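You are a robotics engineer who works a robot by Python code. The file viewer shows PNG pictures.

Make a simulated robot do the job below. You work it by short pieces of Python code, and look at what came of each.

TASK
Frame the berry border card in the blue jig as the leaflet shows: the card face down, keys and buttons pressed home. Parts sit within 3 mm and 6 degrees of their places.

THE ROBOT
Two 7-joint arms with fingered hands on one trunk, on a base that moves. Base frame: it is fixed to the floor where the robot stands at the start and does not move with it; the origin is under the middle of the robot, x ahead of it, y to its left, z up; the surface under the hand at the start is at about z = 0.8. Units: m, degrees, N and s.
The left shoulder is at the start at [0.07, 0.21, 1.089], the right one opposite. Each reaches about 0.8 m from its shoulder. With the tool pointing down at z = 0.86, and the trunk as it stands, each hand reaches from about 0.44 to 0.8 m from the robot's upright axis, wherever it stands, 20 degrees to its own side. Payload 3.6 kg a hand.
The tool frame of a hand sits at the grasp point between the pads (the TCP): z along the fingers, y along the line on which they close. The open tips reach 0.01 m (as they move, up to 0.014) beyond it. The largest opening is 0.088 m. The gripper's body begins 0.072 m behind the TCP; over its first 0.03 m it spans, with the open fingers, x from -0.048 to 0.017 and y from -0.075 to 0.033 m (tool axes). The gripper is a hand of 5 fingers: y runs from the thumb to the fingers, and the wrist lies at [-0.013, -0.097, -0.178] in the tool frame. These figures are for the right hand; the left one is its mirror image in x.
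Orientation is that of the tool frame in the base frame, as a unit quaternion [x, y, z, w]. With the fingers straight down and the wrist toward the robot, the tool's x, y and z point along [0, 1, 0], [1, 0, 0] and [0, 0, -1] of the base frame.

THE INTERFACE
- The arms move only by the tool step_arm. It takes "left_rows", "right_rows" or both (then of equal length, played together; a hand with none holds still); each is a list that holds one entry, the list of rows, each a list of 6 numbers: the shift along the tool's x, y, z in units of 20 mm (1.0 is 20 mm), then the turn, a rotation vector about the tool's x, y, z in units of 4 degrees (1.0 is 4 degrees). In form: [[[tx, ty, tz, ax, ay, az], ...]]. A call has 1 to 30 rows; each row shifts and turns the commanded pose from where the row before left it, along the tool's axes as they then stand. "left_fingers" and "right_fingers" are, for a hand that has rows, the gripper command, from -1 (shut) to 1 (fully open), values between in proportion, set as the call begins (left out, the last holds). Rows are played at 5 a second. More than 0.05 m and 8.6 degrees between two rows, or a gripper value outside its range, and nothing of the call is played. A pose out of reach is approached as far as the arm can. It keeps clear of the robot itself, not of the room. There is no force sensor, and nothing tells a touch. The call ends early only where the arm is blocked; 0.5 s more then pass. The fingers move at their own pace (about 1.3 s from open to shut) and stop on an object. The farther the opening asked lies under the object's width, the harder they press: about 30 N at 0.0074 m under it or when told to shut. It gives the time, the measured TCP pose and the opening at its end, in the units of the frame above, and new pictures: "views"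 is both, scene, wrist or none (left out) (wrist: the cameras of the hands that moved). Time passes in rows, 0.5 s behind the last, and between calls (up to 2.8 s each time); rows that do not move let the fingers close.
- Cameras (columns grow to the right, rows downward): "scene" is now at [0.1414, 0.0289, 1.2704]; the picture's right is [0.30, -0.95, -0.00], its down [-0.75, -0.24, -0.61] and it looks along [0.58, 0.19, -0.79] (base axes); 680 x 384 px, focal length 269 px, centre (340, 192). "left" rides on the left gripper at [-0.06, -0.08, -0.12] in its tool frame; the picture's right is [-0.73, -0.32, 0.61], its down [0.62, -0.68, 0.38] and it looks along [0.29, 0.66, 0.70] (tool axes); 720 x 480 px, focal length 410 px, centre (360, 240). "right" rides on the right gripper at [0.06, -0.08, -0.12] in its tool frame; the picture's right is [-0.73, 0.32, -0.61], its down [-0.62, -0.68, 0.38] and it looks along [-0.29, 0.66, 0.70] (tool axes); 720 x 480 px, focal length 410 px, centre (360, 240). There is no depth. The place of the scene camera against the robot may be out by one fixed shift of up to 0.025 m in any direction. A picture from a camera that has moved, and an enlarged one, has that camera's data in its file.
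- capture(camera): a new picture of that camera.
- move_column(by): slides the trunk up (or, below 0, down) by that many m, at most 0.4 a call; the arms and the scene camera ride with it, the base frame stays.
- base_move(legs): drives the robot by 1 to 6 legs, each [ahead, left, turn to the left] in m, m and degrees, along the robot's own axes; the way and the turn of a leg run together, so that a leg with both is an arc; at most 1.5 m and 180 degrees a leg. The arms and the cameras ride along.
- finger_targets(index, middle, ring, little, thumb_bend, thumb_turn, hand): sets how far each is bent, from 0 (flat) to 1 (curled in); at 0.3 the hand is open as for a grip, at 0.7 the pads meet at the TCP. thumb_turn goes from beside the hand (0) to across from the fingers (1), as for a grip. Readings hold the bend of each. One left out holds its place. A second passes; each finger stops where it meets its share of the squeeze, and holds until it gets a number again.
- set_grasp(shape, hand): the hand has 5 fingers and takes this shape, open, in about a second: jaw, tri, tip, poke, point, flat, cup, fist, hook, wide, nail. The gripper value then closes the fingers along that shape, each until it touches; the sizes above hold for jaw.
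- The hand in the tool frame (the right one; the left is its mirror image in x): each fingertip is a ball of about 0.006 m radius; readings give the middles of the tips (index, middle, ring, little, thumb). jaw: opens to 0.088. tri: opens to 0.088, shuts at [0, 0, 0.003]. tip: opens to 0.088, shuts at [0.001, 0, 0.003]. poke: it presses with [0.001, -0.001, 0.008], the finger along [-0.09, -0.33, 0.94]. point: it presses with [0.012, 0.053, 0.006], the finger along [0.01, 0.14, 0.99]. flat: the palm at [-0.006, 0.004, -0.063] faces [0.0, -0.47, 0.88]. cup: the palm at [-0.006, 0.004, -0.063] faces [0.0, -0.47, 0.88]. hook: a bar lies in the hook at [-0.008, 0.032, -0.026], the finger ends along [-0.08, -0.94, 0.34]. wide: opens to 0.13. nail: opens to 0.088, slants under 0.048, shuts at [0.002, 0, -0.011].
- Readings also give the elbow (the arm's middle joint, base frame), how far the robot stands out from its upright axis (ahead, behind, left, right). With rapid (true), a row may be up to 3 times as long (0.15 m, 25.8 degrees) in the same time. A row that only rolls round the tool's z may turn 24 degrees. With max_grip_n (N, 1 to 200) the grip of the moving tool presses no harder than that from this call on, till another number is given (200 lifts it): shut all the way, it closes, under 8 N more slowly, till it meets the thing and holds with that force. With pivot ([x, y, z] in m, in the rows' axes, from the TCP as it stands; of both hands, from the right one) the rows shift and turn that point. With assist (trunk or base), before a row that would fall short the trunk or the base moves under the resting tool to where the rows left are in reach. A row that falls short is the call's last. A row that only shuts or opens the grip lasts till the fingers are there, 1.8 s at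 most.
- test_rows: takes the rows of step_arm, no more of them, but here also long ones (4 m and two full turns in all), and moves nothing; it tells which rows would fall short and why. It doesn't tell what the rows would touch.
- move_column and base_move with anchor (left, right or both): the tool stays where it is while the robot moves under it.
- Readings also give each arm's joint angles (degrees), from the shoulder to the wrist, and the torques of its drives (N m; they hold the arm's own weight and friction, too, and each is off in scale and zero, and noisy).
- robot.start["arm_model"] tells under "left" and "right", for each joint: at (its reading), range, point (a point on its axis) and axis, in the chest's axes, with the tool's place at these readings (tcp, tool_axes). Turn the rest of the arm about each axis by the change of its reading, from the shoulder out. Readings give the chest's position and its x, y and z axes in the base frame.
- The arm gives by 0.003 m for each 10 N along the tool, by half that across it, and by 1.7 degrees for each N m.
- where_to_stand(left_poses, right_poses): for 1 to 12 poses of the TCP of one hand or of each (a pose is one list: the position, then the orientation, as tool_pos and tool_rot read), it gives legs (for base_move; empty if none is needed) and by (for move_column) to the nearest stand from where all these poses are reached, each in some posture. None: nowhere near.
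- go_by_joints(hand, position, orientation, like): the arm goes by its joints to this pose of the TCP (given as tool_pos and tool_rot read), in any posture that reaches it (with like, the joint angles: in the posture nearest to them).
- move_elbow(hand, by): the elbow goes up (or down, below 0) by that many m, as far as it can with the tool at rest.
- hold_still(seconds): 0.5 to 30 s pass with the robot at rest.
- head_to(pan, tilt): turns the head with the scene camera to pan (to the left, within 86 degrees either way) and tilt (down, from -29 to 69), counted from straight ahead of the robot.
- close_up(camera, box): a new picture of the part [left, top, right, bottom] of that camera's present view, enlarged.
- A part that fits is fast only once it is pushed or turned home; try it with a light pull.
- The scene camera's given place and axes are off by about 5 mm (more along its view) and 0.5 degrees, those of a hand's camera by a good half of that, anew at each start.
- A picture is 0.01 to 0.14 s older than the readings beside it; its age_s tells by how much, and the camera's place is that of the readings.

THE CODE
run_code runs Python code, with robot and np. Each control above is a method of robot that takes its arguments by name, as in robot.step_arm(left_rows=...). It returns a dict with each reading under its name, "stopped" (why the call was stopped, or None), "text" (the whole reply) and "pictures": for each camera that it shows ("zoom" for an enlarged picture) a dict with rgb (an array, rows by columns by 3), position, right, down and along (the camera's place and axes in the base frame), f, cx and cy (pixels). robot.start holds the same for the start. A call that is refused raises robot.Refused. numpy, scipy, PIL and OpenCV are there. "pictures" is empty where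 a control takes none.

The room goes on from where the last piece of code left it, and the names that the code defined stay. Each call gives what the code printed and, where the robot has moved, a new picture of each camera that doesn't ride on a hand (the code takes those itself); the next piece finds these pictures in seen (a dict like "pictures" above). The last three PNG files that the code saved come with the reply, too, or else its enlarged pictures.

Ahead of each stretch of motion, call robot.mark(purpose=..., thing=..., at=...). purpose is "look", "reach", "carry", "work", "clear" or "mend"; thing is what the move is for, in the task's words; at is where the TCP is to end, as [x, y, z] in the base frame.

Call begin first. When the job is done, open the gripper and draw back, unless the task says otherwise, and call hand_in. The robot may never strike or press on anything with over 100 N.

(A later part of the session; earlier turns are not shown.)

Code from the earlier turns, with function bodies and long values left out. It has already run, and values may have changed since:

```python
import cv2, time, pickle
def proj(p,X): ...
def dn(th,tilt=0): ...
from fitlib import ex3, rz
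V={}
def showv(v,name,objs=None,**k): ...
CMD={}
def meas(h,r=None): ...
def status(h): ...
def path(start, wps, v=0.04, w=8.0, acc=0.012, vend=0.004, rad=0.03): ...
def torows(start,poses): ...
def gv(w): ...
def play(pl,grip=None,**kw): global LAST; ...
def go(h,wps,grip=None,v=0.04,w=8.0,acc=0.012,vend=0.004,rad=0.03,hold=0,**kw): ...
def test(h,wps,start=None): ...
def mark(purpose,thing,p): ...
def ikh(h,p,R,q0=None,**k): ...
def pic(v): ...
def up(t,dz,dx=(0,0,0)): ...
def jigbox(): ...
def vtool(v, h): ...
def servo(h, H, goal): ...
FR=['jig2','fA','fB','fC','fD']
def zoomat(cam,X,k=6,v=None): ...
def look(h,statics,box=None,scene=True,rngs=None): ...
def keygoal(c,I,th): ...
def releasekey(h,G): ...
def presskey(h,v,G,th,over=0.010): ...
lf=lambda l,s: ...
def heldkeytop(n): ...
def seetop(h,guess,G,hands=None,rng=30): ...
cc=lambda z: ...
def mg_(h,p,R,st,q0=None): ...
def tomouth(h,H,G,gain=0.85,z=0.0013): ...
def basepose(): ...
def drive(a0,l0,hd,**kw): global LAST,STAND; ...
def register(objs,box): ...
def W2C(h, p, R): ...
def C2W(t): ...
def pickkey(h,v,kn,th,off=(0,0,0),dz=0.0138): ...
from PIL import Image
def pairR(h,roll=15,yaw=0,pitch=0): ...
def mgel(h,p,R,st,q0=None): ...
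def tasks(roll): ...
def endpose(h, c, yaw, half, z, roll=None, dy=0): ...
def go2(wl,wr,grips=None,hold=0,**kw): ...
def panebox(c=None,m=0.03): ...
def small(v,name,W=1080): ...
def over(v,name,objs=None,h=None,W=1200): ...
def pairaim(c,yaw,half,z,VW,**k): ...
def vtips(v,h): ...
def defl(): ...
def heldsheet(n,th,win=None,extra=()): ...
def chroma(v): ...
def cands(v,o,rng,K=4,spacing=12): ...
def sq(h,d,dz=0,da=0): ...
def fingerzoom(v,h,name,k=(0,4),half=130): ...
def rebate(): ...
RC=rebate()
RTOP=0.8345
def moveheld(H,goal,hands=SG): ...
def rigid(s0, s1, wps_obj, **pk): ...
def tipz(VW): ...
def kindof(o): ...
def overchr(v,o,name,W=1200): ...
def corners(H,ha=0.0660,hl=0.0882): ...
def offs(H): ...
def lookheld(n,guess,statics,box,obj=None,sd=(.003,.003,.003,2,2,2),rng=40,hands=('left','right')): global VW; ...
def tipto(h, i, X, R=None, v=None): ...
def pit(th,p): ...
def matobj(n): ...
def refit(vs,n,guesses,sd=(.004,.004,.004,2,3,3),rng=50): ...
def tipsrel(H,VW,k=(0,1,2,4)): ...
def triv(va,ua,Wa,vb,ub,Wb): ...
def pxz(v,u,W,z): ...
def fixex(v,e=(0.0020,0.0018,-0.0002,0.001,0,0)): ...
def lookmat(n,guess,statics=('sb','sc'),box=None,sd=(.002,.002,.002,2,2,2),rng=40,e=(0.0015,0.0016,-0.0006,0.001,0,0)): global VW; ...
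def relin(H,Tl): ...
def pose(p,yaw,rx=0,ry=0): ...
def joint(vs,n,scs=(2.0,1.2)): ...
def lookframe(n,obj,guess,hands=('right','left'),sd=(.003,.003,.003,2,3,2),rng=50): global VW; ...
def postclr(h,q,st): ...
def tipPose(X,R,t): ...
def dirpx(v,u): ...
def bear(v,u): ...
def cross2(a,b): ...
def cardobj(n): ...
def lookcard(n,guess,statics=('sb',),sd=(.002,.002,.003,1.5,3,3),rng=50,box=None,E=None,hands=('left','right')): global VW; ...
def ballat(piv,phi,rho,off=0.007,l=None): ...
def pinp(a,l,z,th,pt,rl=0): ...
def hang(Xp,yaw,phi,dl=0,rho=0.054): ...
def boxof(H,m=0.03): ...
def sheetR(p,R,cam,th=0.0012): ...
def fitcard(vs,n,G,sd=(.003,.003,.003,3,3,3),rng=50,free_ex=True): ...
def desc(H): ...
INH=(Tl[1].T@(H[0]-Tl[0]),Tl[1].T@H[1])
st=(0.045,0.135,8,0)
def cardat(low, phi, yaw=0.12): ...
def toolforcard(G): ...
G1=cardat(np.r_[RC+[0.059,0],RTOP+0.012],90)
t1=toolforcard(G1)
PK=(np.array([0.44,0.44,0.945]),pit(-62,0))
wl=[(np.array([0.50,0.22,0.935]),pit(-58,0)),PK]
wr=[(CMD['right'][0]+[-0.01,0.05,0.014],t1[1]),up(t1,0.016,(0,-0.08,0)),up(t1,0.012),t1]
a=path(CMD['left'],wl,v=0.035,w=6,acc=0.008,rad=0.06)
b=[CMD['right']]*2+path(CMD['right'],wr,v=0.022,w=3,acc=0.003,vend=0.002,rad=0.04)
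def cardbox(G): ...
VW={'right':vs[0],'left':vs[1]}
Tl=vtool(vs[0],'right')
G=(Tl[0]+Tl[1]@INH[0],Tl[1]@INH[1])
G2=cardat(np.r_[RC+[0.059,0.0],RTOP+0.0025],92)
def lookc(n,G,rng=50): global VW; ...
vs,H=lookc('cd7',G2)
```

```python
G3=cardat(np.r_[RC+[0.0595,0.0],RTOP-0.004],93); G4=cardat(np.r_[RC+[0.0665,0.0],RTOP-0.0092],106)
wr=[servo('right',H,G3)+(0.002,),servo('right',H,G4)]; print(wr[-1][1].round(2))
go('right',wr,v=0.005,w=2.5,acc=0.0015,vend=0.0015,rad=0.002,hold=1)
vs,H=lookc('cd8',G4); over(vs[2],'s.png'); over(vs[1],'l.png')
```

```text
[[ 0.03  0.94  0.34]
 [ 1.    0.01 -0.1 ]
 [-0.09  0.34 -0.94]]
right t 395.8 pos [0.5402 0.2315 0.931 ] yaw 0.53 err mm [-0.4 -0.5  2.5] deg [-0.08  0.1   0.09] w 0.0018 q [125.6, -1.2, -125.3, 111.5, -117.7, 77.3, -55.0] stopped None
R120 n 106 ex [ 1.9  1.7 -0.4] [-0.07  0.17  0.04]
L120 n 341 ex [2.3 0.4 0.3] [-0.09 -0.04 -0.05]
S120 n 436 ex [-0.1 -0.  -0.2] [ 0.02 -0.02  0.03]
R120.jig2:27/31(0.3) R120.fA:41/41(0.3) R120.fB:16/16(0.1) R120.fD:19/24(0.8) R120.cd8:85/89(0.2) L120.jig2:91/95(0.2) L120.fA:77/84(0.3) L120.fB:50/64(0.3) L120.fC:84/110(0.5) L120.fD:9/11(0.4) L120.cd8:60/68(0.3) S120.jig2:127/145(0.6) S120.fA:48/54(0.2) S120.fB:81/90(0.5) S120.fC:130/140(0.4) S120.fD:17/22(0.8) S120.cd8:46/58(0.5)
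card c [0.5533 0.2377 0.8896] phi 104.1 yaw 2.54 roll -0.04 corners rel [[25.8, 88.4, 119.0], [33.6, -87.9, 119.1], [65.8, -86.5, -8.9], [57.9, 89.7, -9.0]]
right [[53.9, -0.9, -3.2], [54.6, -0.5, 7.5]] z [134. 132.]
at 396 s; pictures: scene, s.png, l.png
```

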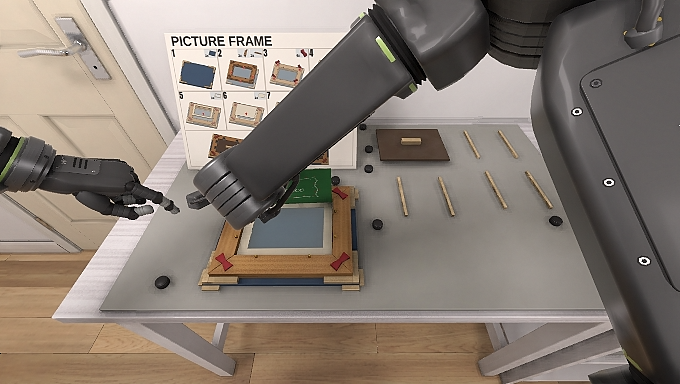

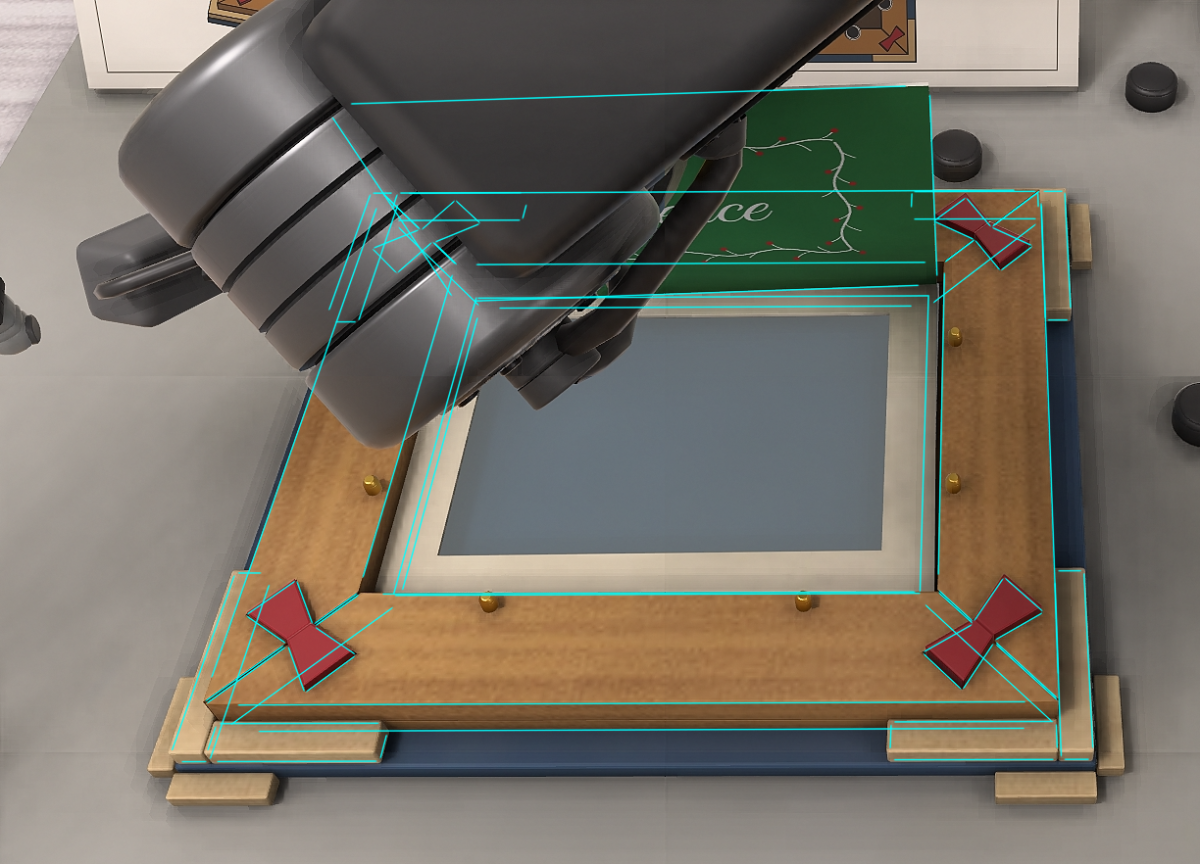

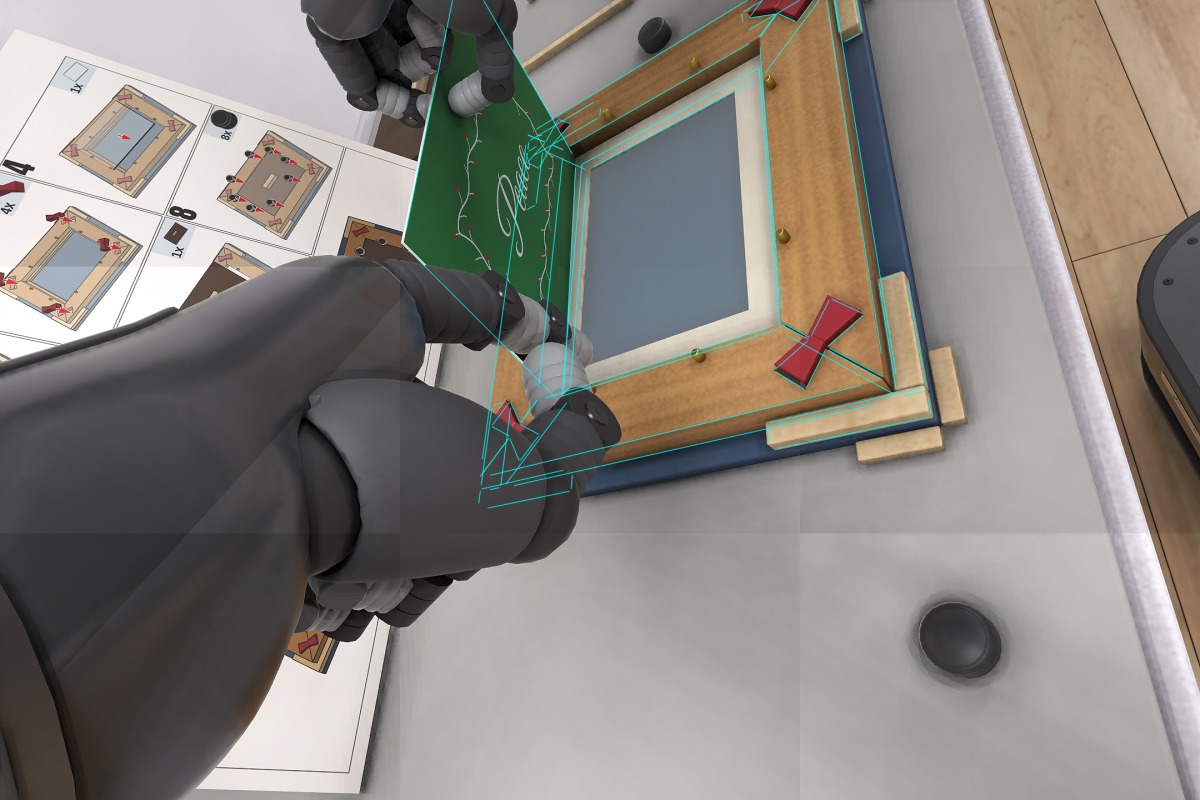

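```python
import inspect
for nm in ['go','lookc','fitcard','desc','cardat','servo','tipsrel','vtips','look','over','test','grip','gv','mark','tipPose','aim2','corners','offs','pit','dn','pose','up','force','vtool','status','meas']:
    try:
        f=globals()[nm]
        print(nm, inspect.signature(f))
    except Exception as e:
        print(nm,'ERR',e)
print(status() if callable(status) else status)
```

```text
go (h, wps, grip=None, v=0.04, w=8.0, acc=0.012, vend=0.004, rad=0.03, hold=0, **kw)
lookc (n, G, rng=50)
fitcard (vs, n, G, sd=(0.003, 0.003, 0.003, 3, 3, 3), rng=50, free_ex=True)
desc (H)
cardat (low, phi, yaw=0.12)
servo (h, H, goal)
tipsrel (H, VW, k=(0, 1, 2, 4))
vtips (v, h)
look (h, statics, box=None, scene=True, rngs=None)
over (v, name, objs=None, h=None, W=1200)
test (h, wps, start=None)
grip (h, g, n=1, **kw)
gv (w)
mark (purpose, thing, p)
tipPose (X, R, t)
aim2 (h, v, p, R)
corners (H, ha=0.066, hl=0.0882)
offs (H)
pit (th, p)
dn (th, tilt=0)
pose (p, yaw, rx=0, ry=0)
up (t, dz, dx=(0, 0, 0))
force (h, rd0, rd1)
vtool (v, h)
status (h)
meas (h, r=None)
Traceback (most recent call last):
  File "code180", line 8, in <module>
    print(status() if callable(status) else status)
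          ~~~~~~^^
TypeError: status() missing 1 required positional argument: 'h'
at 396 s; pictures: none, as the robot has not moved
```

```python
import dis
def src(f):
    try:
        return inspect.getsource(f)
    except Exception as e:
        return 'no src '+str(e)
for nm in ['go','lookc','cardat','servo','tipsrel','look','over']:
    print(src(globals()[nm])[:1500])
print(status('right')); print(status('left'))
print(CMD)
```

```text
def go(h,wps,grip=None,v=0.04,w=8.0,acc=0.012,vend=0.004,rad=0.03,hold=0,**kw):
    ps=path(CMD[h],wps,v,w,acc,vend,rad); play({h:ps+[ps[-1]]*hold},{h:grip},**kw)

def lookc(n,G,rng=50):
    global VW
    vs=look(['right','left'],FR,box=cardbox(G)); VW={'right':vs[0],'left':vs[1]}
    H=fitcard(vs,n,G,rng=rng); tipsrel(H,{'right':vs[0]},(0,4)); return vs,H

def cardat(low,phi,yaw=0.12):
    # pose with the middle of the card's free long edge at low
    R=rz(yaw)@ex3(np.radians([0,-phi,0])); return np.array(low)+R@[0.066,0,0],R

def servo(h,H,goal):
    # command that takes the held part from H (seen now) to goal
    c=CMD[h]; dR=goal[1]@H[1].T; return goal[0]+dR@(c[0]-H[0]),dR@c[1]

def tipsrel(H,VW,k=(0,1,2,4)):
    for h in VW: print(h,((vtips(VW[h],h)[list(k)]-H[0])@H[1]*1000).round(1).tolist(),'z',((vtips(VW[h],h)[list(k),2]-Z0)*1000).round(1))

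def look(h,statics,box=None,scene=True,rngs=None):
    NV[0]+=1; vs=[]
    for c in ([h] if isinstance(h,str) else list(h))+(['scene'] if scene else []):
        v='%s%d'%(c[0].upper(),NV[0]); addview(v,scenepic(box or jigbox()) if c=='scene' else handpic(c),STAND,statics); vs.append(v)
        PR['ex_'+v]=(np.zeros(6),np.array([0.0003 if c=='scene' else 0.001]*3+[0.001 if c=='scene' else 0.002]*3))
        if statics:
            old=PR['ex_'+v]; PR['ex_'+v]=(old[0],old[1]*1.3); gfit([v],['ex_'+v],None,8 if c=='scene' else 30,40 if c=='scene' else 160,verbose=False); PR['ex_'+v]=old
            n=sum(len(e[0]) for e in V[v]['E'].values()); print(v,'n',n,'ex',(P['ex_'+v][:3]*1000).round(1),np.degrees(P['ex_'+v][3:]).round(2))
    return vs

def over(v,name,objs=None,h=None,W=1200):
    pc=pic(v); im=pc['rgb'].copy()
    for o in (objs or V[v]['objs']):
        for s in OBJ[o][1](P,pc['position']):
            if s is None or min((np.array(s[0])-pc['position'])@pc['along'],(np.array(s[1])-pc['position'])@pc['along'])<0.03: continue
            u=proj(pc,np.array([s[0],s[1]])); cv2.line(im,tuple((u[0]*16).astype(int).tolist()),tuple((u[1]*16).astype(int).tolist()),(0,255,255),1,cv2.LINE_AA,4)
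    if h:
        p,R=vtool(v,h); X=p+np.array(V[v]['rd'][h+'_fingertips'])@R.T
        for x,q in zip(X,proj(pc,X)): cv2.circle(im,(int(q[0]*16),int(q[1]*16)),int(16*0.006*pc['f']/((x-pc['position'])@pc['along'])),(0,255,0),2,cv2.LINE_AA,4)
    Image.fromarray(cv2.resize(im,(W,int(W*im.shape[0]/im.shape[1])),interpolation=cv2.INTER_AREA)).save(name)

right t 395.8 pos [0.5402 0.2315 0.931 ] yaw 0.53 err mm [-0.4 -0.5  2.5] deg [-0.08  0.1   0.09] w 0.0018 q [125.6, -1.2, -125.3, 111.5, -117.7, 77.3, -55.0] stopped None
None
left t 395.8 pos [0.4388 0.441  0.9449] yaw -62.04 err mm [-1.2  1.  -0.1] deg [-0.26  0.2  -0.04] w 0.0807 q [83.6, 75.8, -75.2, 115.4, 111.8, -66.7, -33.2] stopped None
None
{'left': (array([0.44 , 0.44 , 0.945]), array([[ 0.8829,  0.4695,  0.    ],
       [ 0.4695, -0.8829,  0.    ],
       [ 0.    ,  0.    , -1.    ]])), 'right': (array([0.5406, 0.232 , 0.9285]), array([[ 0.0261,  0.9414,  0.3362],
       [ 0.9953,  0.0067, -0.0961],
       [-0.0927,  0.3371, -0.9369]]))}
at 396 s; pictures: none, as the robot has not moved
```

```python
vs,H=lookc('cd9',H)
desc(H)
over(vs[0],'a.png',h='right'); over(vs[1],'b.png'); over(vs[2],'c.png',h='right')
```

```text
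R121 n 104 ex [ 1.9  1.7 -0.4] [-0.07  0.17  0.03]
L121 n 338 ex [2.3 0.4 0.3] [-0.09 -0.04 -0.05]
S121 n 436 ex [-0.2  0.  -0.2] [ 0.01 -0.04  0.03]
R121.jig2:25/27(0.4) R121.fA:41/41(0.3) R121.fB:16/16(0.1) R121.fD:18/21(0.9) R121.cd9:85/89(0.2) L121.jig2:93/96(0.2) L121.fA:75/83(0.3) L121.fB:52/62(0.3) L121.fC:83/109(0.5) L121.fD:9/10(0.5) L121.cd9:60/70(0.3) S121.jig2:127/146(0.6) S121.fA:48/54(0.2) S121.fB:80/88(0.5) S121.fC:136/140(0.4) S121.fD:16/23(1.0) S121.cd9:51/59(0.5)
card c [0.5533 0.2377 0.8895] phi 104.1 yaw 2.52 roll -0.04 corners rel [[25.8, 88.4, 119.0], [33.6, -87.9, 119.1], [65.7, -86.5, -8.9], [57.9, 89.7, -9.0]]
right [[54.0, -0.9, -3.2], [54.6, -0.5, 7.5]] z [134. 132.]
card c [0.5533 0.2377 0.8895] phi 104.1 yaw 2.52 roll -0.04 corners rel [[25.8, 88.4, 119.0], [33.6, -87.9, 119.1], [65.7, -86.5, -8.9], [57.9, 89.7, -9.0]]
at 396 s; pictures: a.png, b.png, c.png
```

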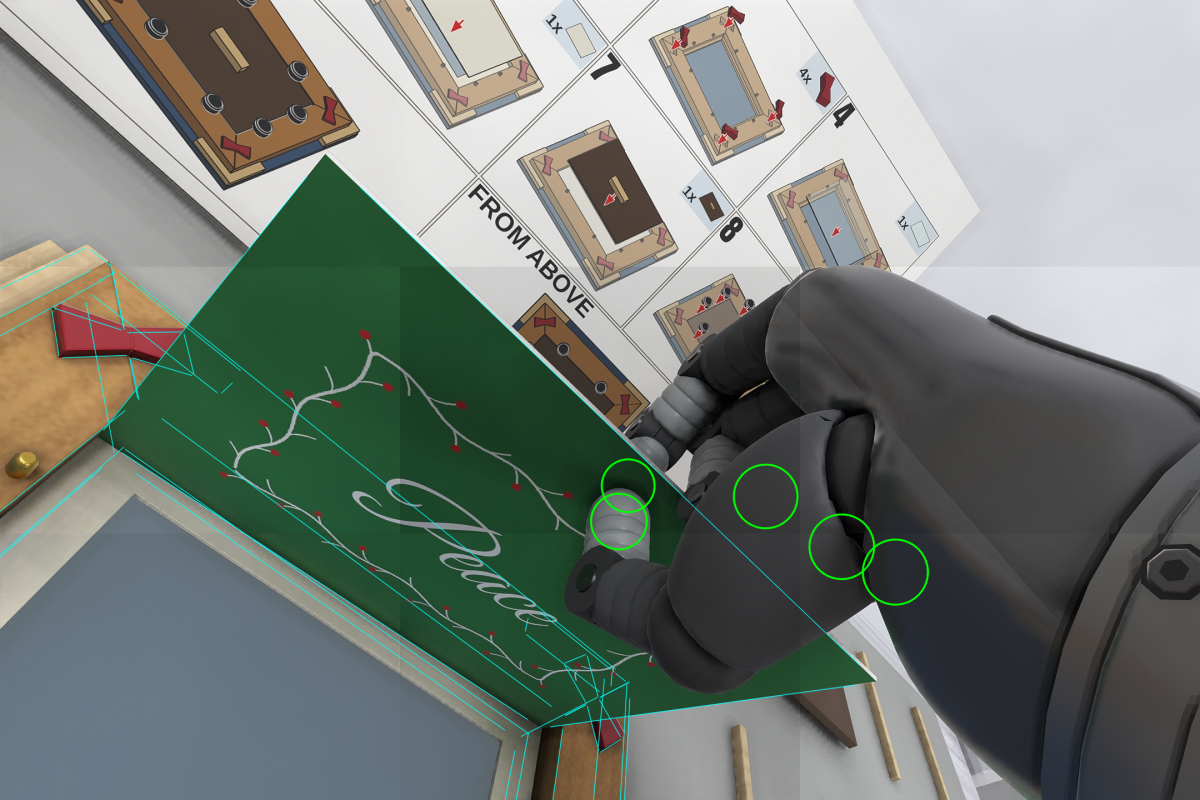

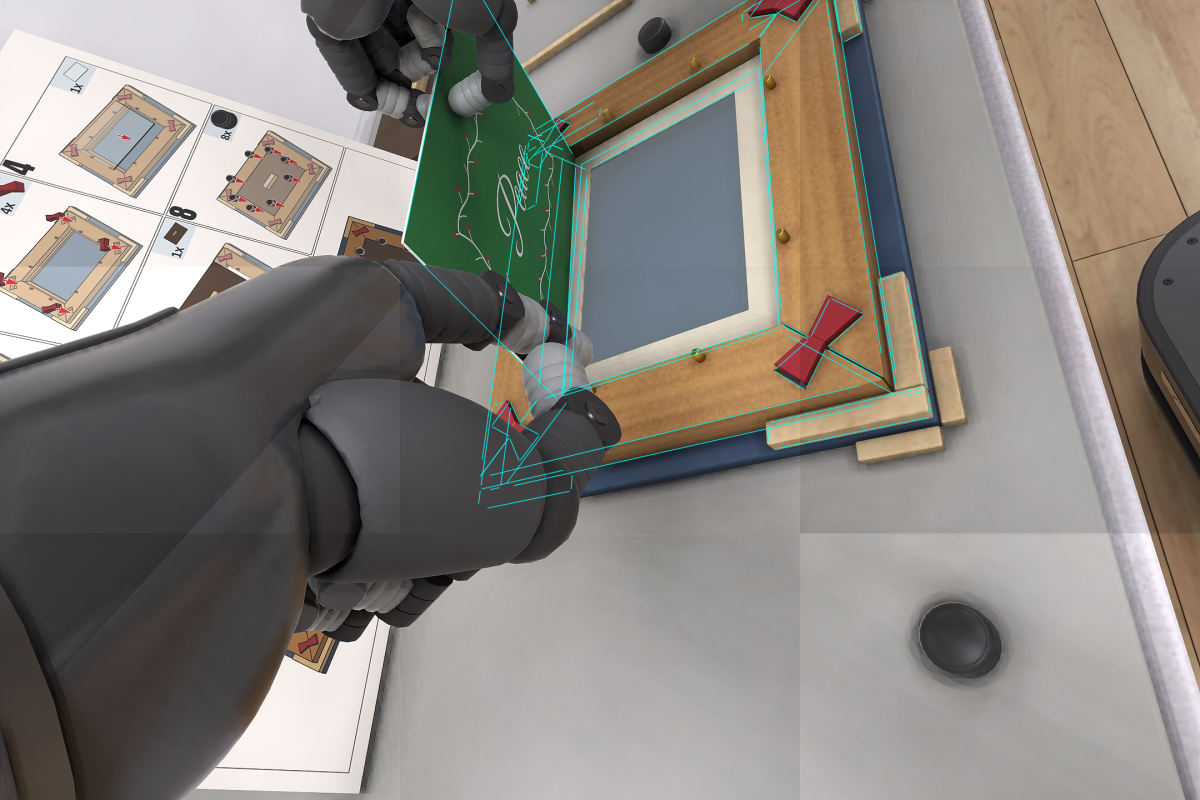

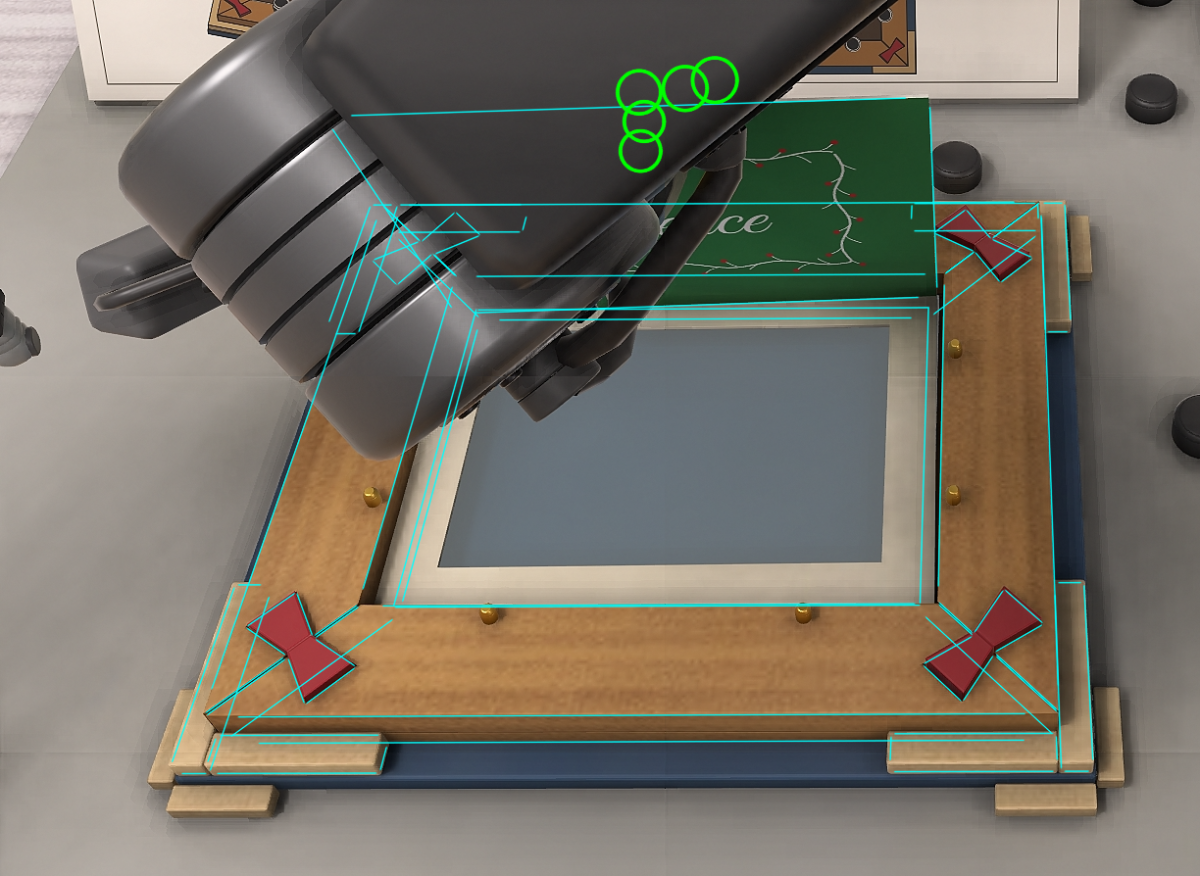

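```python
h='right'
vR=vs[0]; p_,R_=vtool(vR,h); TP=(vtips(vR,h)-p_)@R_
print('tips tool',(TP*1000).round(1).tolist())
print('thumb in card',((vtips(vR,h)[4]-H[0])@H[1]*1000).round(1))
FOOT=np.r_[RC+[0.0665,0],RTOP-0.0083]
def arcpt(th,s,n):
    t=np.radians(th); return FOOT+rz(0.12)@(np.array([-np.cos(t),0,np.sin(t)])*s+np.array([-np.sin(t),0,-np.cos(t)])*n)
def Rh(pitch,roll=-5.3,yaw=-2):
    return rz(yaw)@ex3(np.radians([roll,0,0]))@pit(0,pitch)
print(CMD[h][1].round(3)); print(Rh(19.7,-5.6,1.5).round(3)); print(Rh(19.7,5.6,1.5).round(3))
q=None
for th,pi_ in [(76,20),(65,19),(55,17),(45,14),(30,12),(20,10),(12,10)]:
    R=Rh(pi_); X=arcpt(th,0.121 if th>50 else 0.133,0.006); p=X-R@TP[4]
    q,e,mg,el=ikh(h,p,R,q); print(th,pi_,p.round(4),np.round(q,0),round(e,4),round(mg,1),el.round(3))
print(robot.start['arm_model']['right'].keys() if hasattr(robot.start['arm_model']['right'],'keys') else '')
print([j['range'] for j in robot.start['arm_model']['right']['joints']] if 'joints' in robot.start['arm_model']['right'] else robot.start['arm_model']['right'])
```

```text
tips tool [[3.3, 6.5, -11.6], [-6.2, -2.0, -45.6], [-21.2, -5.0, -51.8], [-30.7, -5.5, -56.5], [3.1, -4.1, -13.2]]
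thumb in card [54.6 -0.5  7.5]
[[ 0.026  0.941  0.336]
 [ 0.995  0.007 -0.096]
 [-0.093  0.337 -0.937]]
[[-0.026  0.94   0.339]
 [ 0.995  0.058 -0.083]
 [-0.098  0.335 -0.937]]
[[-0.026  0.942  0.335]
 [ 0.995 -0.008  0.101]
 [ 0.098  0.335 -0.937]]
76 20 [0.5472 0.2323 0.9315] [ 129.   -4. -129.  110. -115.   72.  -54.] 0.0 8.6 [0.381 0.019 1.26 ]
65 19 [0.5255 0.2323 0.9225] [ 130.   -6. -129.  112. -114.   73.  -50.] 0.0 8.4 [0.375 0.028 1.264]
55 17 [0.5073 0.2322 0.9108] [ 130.   -7. -129.  114. -112.   72.  -48.] 0.0 8.5 [0.373 0.035 1.263]
45 14 [0.4828 0.2322 0.9045] [ 131.   -8. -127.  117. -109.   72.  -46.] 0.0 9.1 [0.368 0.039 1.267]
30 12 [0.4625 0.2321 0.8758] [ 128.  -11. -128.  118. -109.   72.  -42.] 0.0 8.7 [0.373 0.053 1.253]
20 10 [0.4532 0.2321 0.8541] [ 124.  -12. -128.  118. -111.   73.  -40.] 0.0 8.5 [0.381 0.058 1.237]
12 10 [0.4489 0.2321 0.836 ] [ 122.  -13. -130.  117. -113.   73.  -38.] 0.0 7.6 [0.385 0.066 1.223]
dict_keys(['at', 'range', 'point', 'axis', 'slides', 'tcp', 'tool_axes'])
{'at': [119.23, 37.35, -95.46, 98.87, -97.83, 80.9, -117.56], 'range': [[-66.0, 170.0], [-23.0, 147.0], [-147.0, 147.0], [2.0, 144.0], [-164.0, 164.0], [-81.0, 81.0], [-172.0, 172.0]], 'point': [[0.0673, -0.143, 0.0002], [0.0673, -0.2109, 0.0002], [0.131, -0.2668, 0.036], [0.2965, -0.3741, 0.1259], [0.3618, -0.3064, 0.1522], [0.4527, -0.1331, 0.1821], [0.486, -0.133, 0.1383]], 'axis': [[0.0, -1.0, -0.0006], [0.4905, 0.0005, -0.8714], [0.6928, -0.6069, 0.3896], [-0.4379, 0.0752, 0.8959], [0.4593, 0.8753, 0.1511], [-0.7059, 0.463, -0.5361], [0.605, 0.0006, -0.7962]], 'slides': [False, False, False, False, False, False, False], 'tcp': [0.5503, -0.1204, 0.0047], 'tool_axes': [[-0.0001, 1.0, 0.0007], [1.0, 0.0001, 0.004], [0.004, 0.0007, -1.0]]}
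at 396 s; pictures: none, as the robot has not moved
```

```python
OFF=p_-meas(h,V[vR]['rd'])[0]; print('OFF',OFF*1000, 'thumb now',vtips(vR,h)[4],'arc76',arcpt(76,0.1206,0.0063))
def hp(th,s,pi_,n=0.0063,dl=0.0,roll=-5.0,yaw=-0.5):
    R=Rh(pi_,roll,yaw); X=arcpt(th,s,n)+[0,dl,0]; return X-R@TP[4]-OFF,R
wps=[hp(72,0.1205,19.5,dl=-0.0008,yaw=0.5),hp(65,0.1205,19.5,dl=-0.001),hp(57,0.1208,19.5,dl=-0.001,yaw=-1)]
for w_ in wps: print(w_[0].round(4))
test(h,wps+[hp(45,0.132,16),hp(30,0.133,12),hp(15,0.135,10)])
```

```text
OFF [ 0.6875  0.4588 -1.0782] thumb now [0.5327 0.2363 0.9406] arc76 [0.5387 0.2367 0.9417]
[0.5384 0.2315 0.9292]
[0.5249 0.2311 0.9231]
[0.5105 0.231  0.9144]
every row is in reach
right fingertips at the last pose, as now bent (base frame): [[0.388, 0.332, 0.856], [0.375, 0.322, 0.89], [0.374, 0.308, 0.896], [0.374, 0.298, 0.902], [0.377, 0.329, 0.856]]
at 396 s; pictures: scene
```

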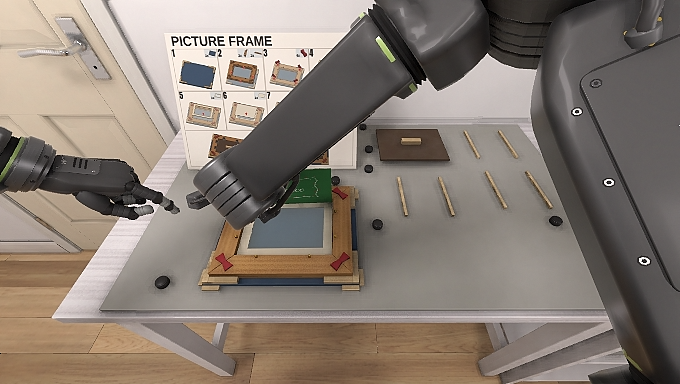

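```python
mark('carry','berry border card',hp(15,0.135,10)[0])
go(h,wps,v=0.008,vend=0.003)
G=cardat(FOOT,123)
vs,H=lookc('cd10',G)
over(vs[0],'a.png',h='right'); over(vs[1],'b.png')
```

```text
right t 397.3 pos [0.5102 0.2309 0.9147] yaw 0.90 err mm [-0.2 -0.1  0.3] deg [-0.16 -0.2   0.07] w 0.0018 q [124.1, -2.2, -123.9, 116.6, -119.2, 81.5, -49.8] stopped None
R122 n 131 ex [ 0.8  3.2 -0.5] [0.09 0.06 0.  ]
L122 n 334 ex [2.3 0.5 0. ] [-0.11 -0.04 -0.06]
S122 n 408 ex [-0.1  0.1 -0.3] [ 0.01 -0.03  0.03]
R122.jig2:28/34(0.3) R122.fA:50/50(0.3) R122.fB:23/23(0.2) R122.fD:22/25(0.9) R122.cd10:82/82(0.2) L122.jig2:90/97(0.1) L122.fA:74/84(0.4) L122.fB:50/56(0.3) L122.fC:83/112(0.5) L122.fD:9/9(0.4) L122.cd10:61/77(0.4) S122.jig2:115/148(0.6) S122.fA:26/31(0.3) S122.fB:79/89(0.5) S122.fC:117/129(0.3) S122.fD:22/28(0.9) S122.cd10:18/18(0.2)
card c [0.5381 0.2355 0.8821] phi 123.1 yaw 0.01 roll -0.06 corners rel [[-5.6, 87.0, 102.8], [-5.5, -89.4, 103.0], [66.6, -89.5, -7.6], [66.6, 86.9, -7.7]]
right [[51.1, 2.0, -2.5], [54.6, 2.0, 8.1]] z [117.7 114.8]
at 397 s; pictures: scene, a.png, b.png
```

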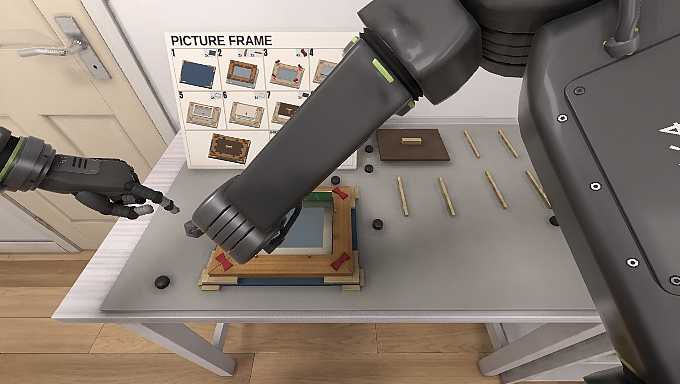

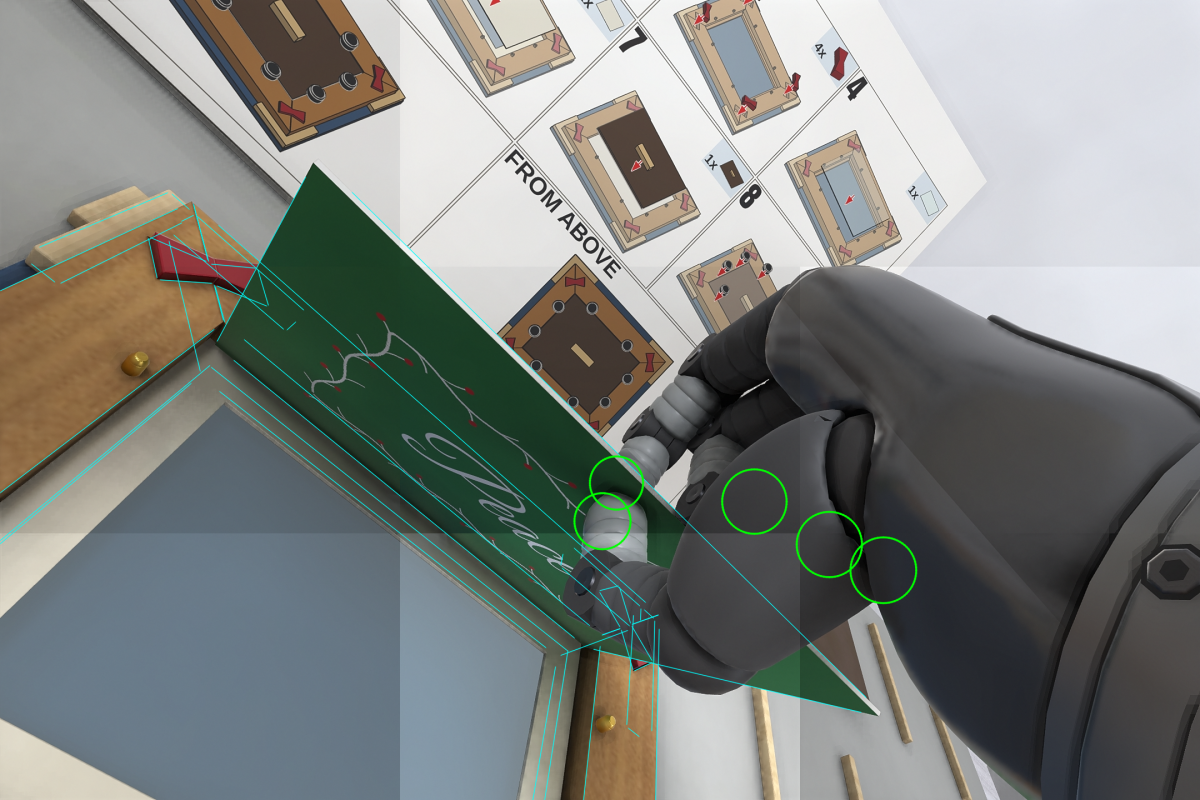

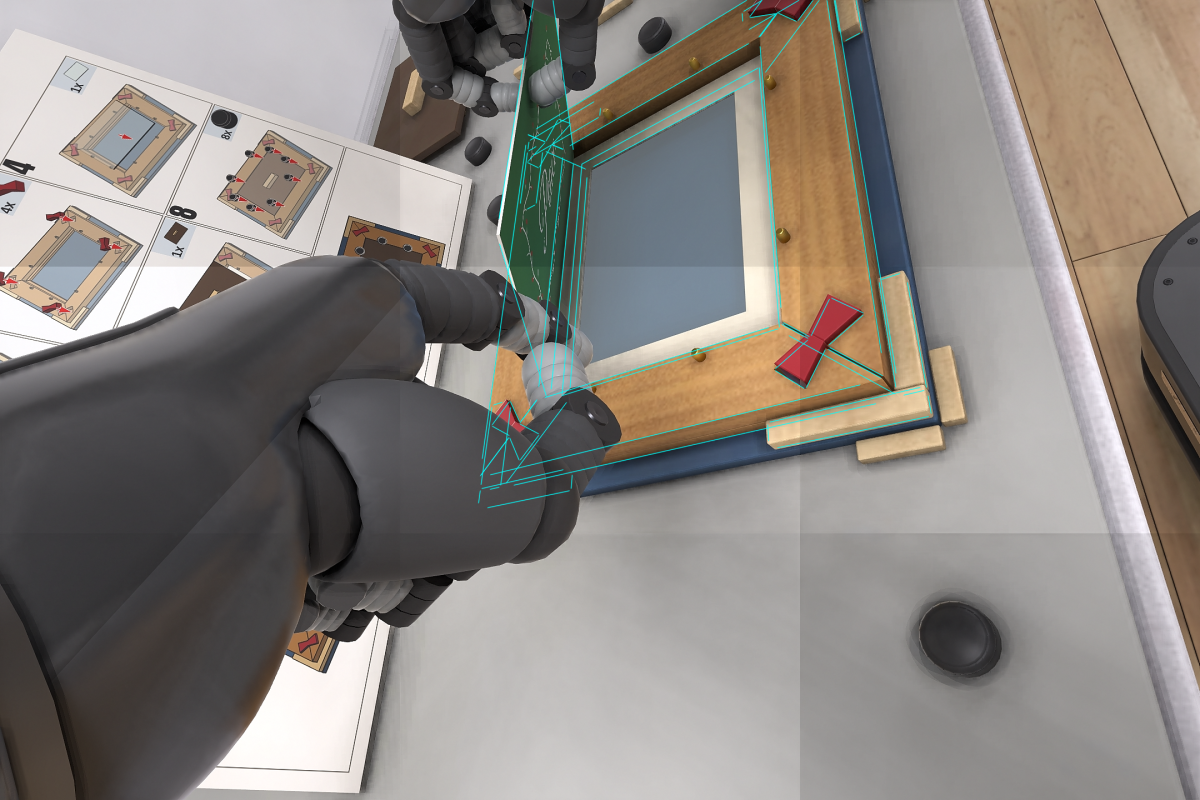

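```python
w1=hp(54,0.1218,18.5,dl=0.0005,yaw=-1)
go(h,[w1],v=0.004,vend=0.003)
w2=hp(54,0.1218,16.5,dl=0.0005,yaw=-1)
go(h,[w2],grip=gv(0.032),v=0.004,w=0.7,hold=1)
G=cardat(FOOT,133)
vs,H=lookc('cd11',G)
over(vs[0],'a.png',h='right'); over(vs[1],'b.png')
```

```text
right t 398.1 pos [0.504  0.2315 0.9115] yaw 1.02 err mm [-0.7 -1.   0.3] deg [-0.33 -0.26  0.24] w 0.0018 q [123.8, -2.5, -123.4, 116.8, -118.5, 81.7, -49.6] stopped None
right t 399.5 pos [0.5036 0.232  0.9103] yaw 0.51 err mm [-0.7 -0.5 -0.6] deg [-0.06 -0.16  0.01] w 0.0317 q [123.5, -1.5, -122.7, 116.2, -116.8, 80.5, -51.2] stopped None
R123 n 129 ex [ 1.8  3.3 -0.9] [ 0.    0.12 -0.01]
L123 n 378 ex [2.3 0.4 0.2] [-0.1  -0.03 -0.05]
S123 n 426 ex [-0.   0.1 -0.3] [ 0.01 -0.02  0.03]
R123.jig2:25/33(0.3) R123.fA:47/47(0.2) R123.fB:11/11(0.3) R123.fC:2/2(0.3) R123.fD:36/41(0.4) R123.cd11:48/62(0.3) L123.jig2:91/99(0.2) L123.fA:75/83(0.3) L123.fB:56/59(0.2) L123.fC:82/110(0.5) L123.fD:46/46(0.1) L123.cd11:59/70(0.4) S123.jig2:112/145(0.6) S123.fA:28/33(0.4) S123.fB:80/88(0.5) S123.fC:120/133(0.4) S123.fD:32/41(0.6) S123.cd11:21/25(0.4)
card c [0.529  0.2362 0.8753] phi 133.2 yaw -0.04 roll 0.15 corners rel [[-23.6, 87.5, 89.1], [-23.8, -88.9, 88.7], [66.5, -88.7, -7.6], [66.7, 87.7, -7.1]]
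right [[41.1, 0.1, -30.0], [61.3, 0.2, 9.3]] z [117.2 105. ]
at 400 s; pictures: scene, a.png, b.png
```

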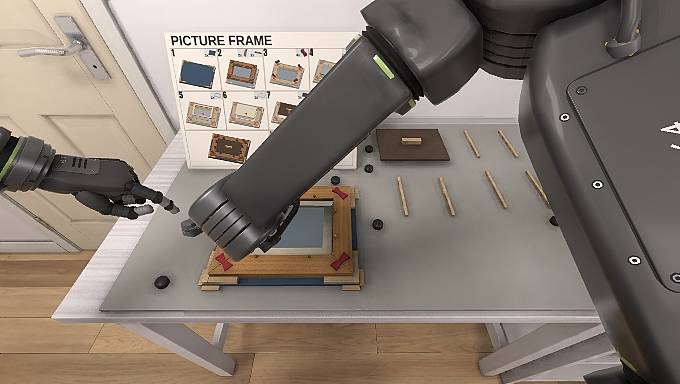

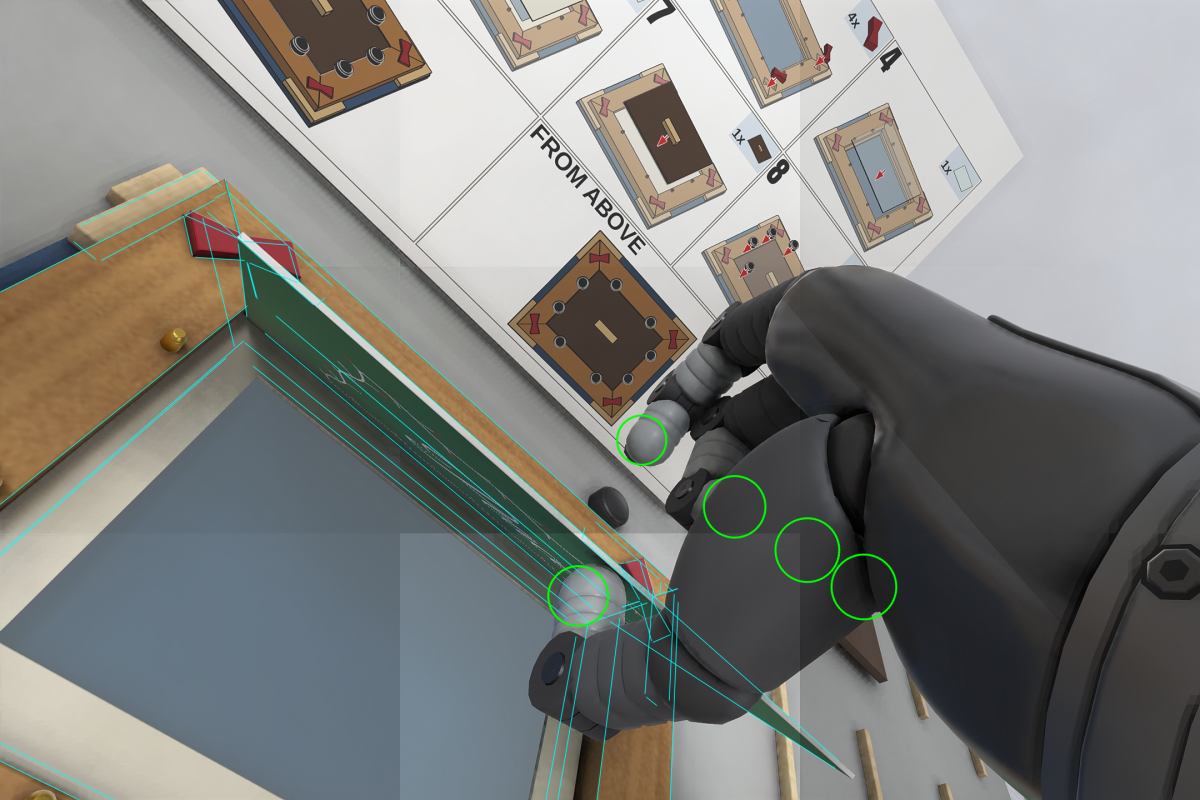

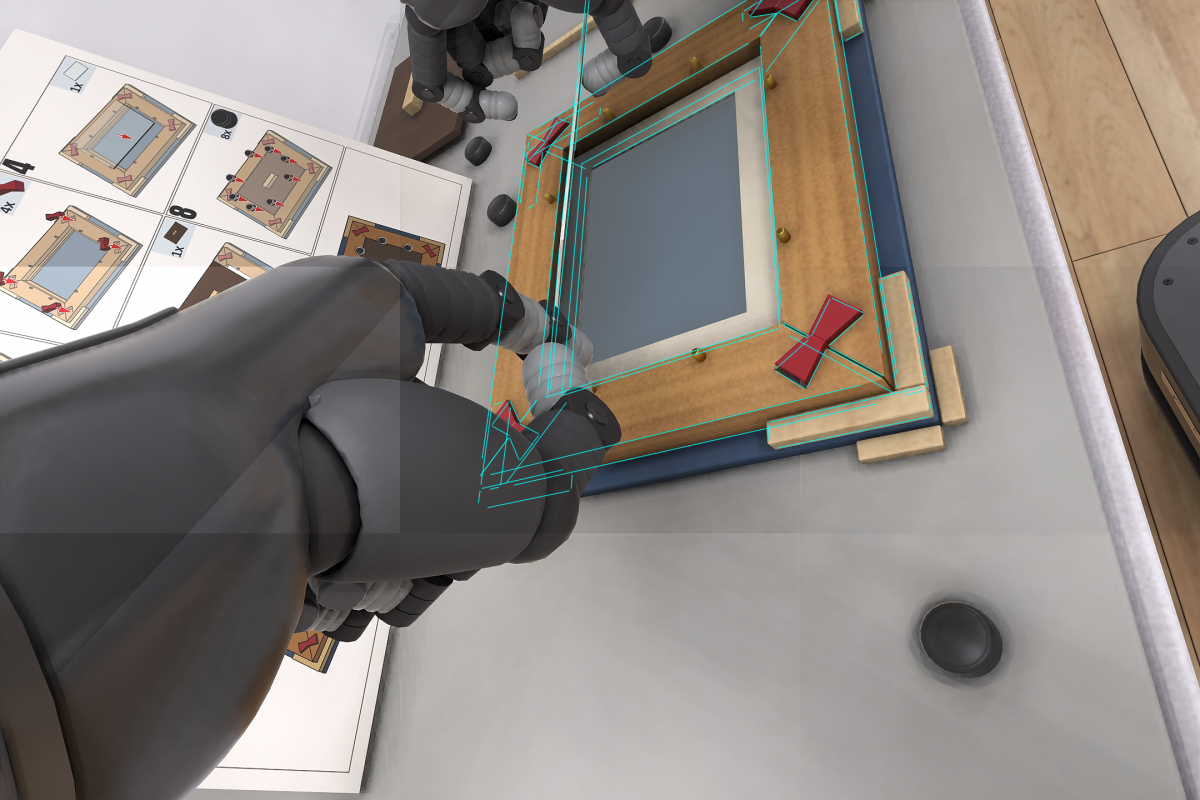

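```python
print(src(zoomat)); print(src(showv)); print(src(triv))
X=vtips(vs[0],h)[4]
for v,nm in zip(vs[:2],['a.png','b.png']):
    pc=pic(v); u=proj(pc,X[None])[0]; r=int(0.022*pc['f']/((X-pc['position'])@pc['along']))
    x0,y0=int(max(0,u[0]-r)),int(max(0,u[1]-r)); im=pc['rgb'][y0:y0+2*r,x0:x0+2*r]; print(v,x0,y0,2*r,u)
    Image.fromarray(cv2.resize(im,(900,900),interpolation=cv2.INTER_CUBIC)).save(nm)
```

```text
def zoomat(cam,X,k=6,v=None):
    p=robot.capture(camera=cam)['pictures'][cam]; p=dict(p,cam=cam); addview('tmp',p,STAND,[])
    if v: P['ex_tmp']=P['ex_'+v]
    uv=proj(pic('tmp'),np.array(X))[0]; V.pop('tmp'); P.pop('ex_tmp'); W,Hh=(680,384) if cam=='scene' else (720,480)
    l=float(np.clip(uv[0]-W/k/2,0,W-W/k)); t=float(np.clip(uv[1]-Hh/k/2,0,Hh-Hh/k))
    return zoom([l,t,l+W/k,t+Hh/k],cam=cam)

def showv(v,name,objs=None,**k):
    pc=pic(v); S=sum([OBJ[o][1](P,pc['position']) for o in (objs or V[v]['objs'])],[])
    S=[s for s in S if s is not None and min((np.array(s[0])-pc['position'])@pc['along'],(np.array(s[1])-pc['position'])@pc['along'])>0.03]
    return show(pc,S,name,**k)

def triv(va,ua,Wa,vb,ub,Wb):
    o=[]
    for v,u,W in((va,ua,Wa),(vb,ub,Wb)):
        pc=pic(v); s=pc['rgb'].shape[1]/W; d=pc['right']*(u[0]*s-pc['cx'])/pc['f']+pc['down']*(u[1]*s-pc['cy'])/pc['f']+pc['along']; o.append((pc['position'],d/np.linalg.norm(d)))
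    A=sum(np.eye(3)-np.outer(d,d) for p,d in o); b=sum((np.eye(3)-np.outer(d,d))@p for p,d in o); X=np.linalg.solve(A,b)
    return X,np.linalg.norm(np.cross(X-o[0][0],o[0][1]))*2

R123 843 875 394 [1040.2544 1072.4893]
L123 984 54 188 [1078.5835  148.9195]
at 400 s; pictures: a.png, b.png
```

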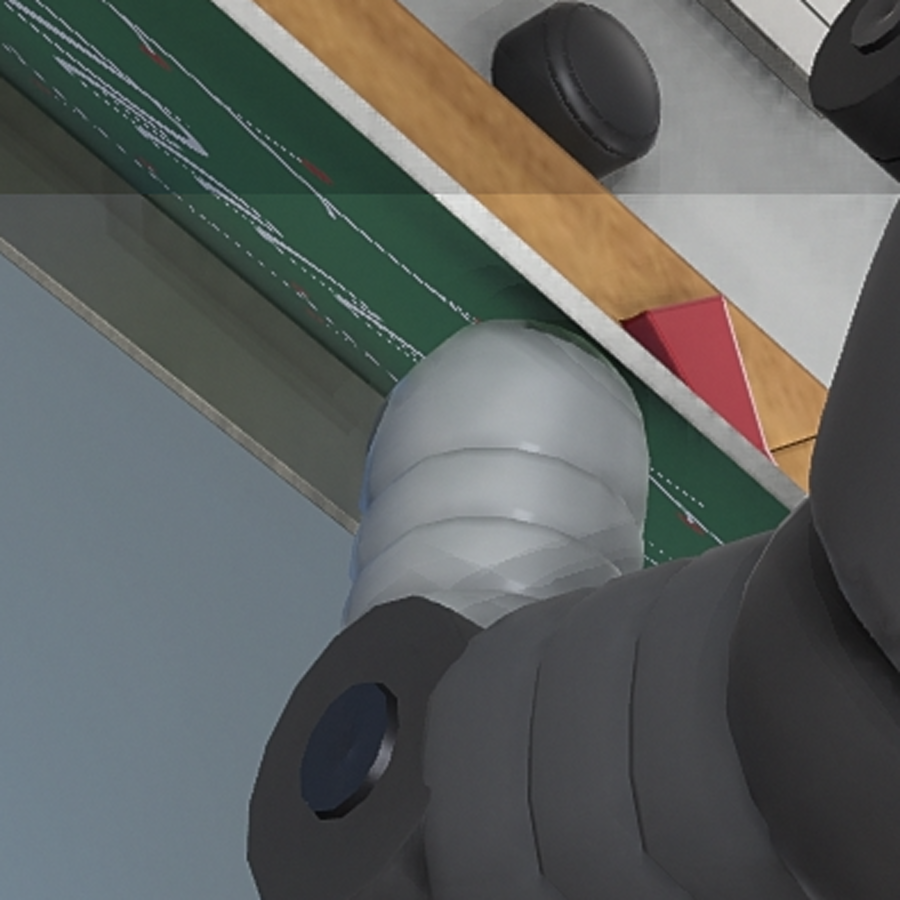

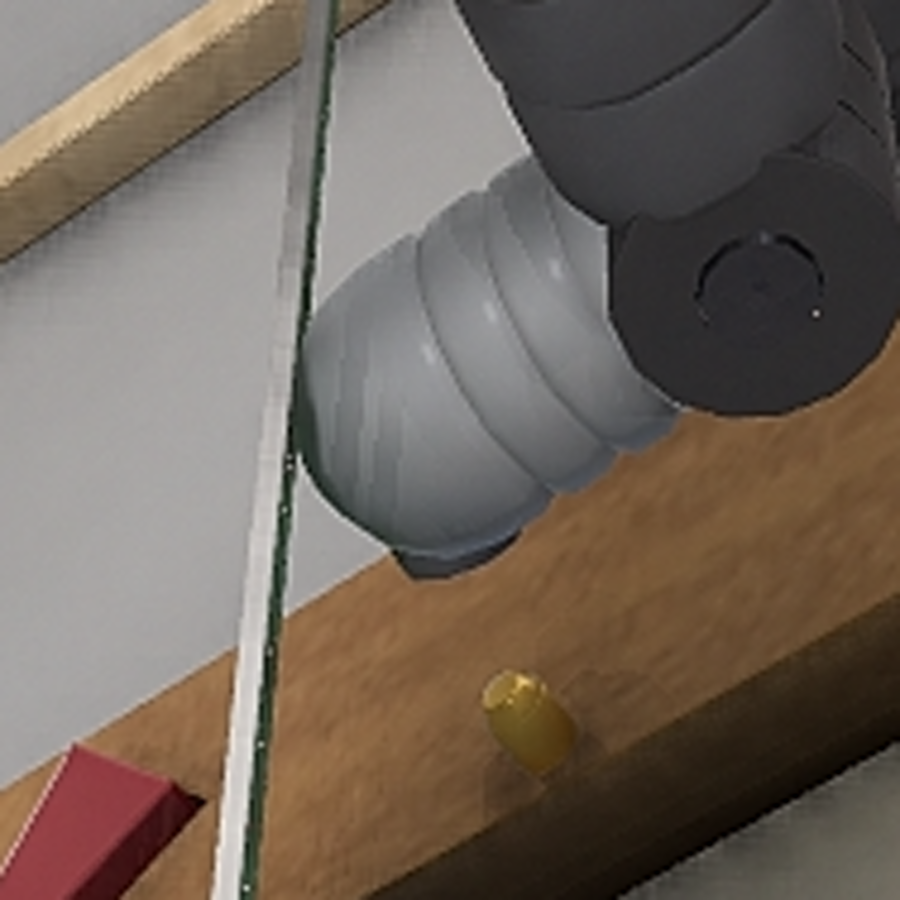

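```python
Xt,er=triv(vs[0],(843+510*394/900,875+458*394/900),2160,vs[1],(984+438*188/900,54+408*188/900),2160)
print(Xt,er,((Xt-H[0])@H[1]*1000).round(1))
p_,R_=vtool(vs[0],h); print('tool',((Xt-p_)@R_*1000).round(1), 'reading', ((vtips(vs[0],h)[4]-p_)@R_*1000).round(1))
d=Xt-FOOT; print('rho',np.hypot(d[0],d[2])*1000,'ang',np.degrees(np.arctan2(d[2],-d[0])))
print('p_-meas',(p_-meas(h,V[vs[0]]['rd'])[0])*1000,'p_-cmd',(p_-CMD[h][0])*1000)
```

```text
[0.4808 0.2339 0.9149] 0.0006208803231808516 [61.9 -2.3  8.1]
tool [ -1.2 -20.9 -12.4] reading [  1.4 -21.7 -11.6]
rho 128.67702981066975 ang 43.546468464330616
p_-meas [ 0.7575  2.1797 -1.496 ] p_-cmd [ 0.0809  1.6709 -2.1314]
at 400 s; pictures: none, as the robot has not moved
```

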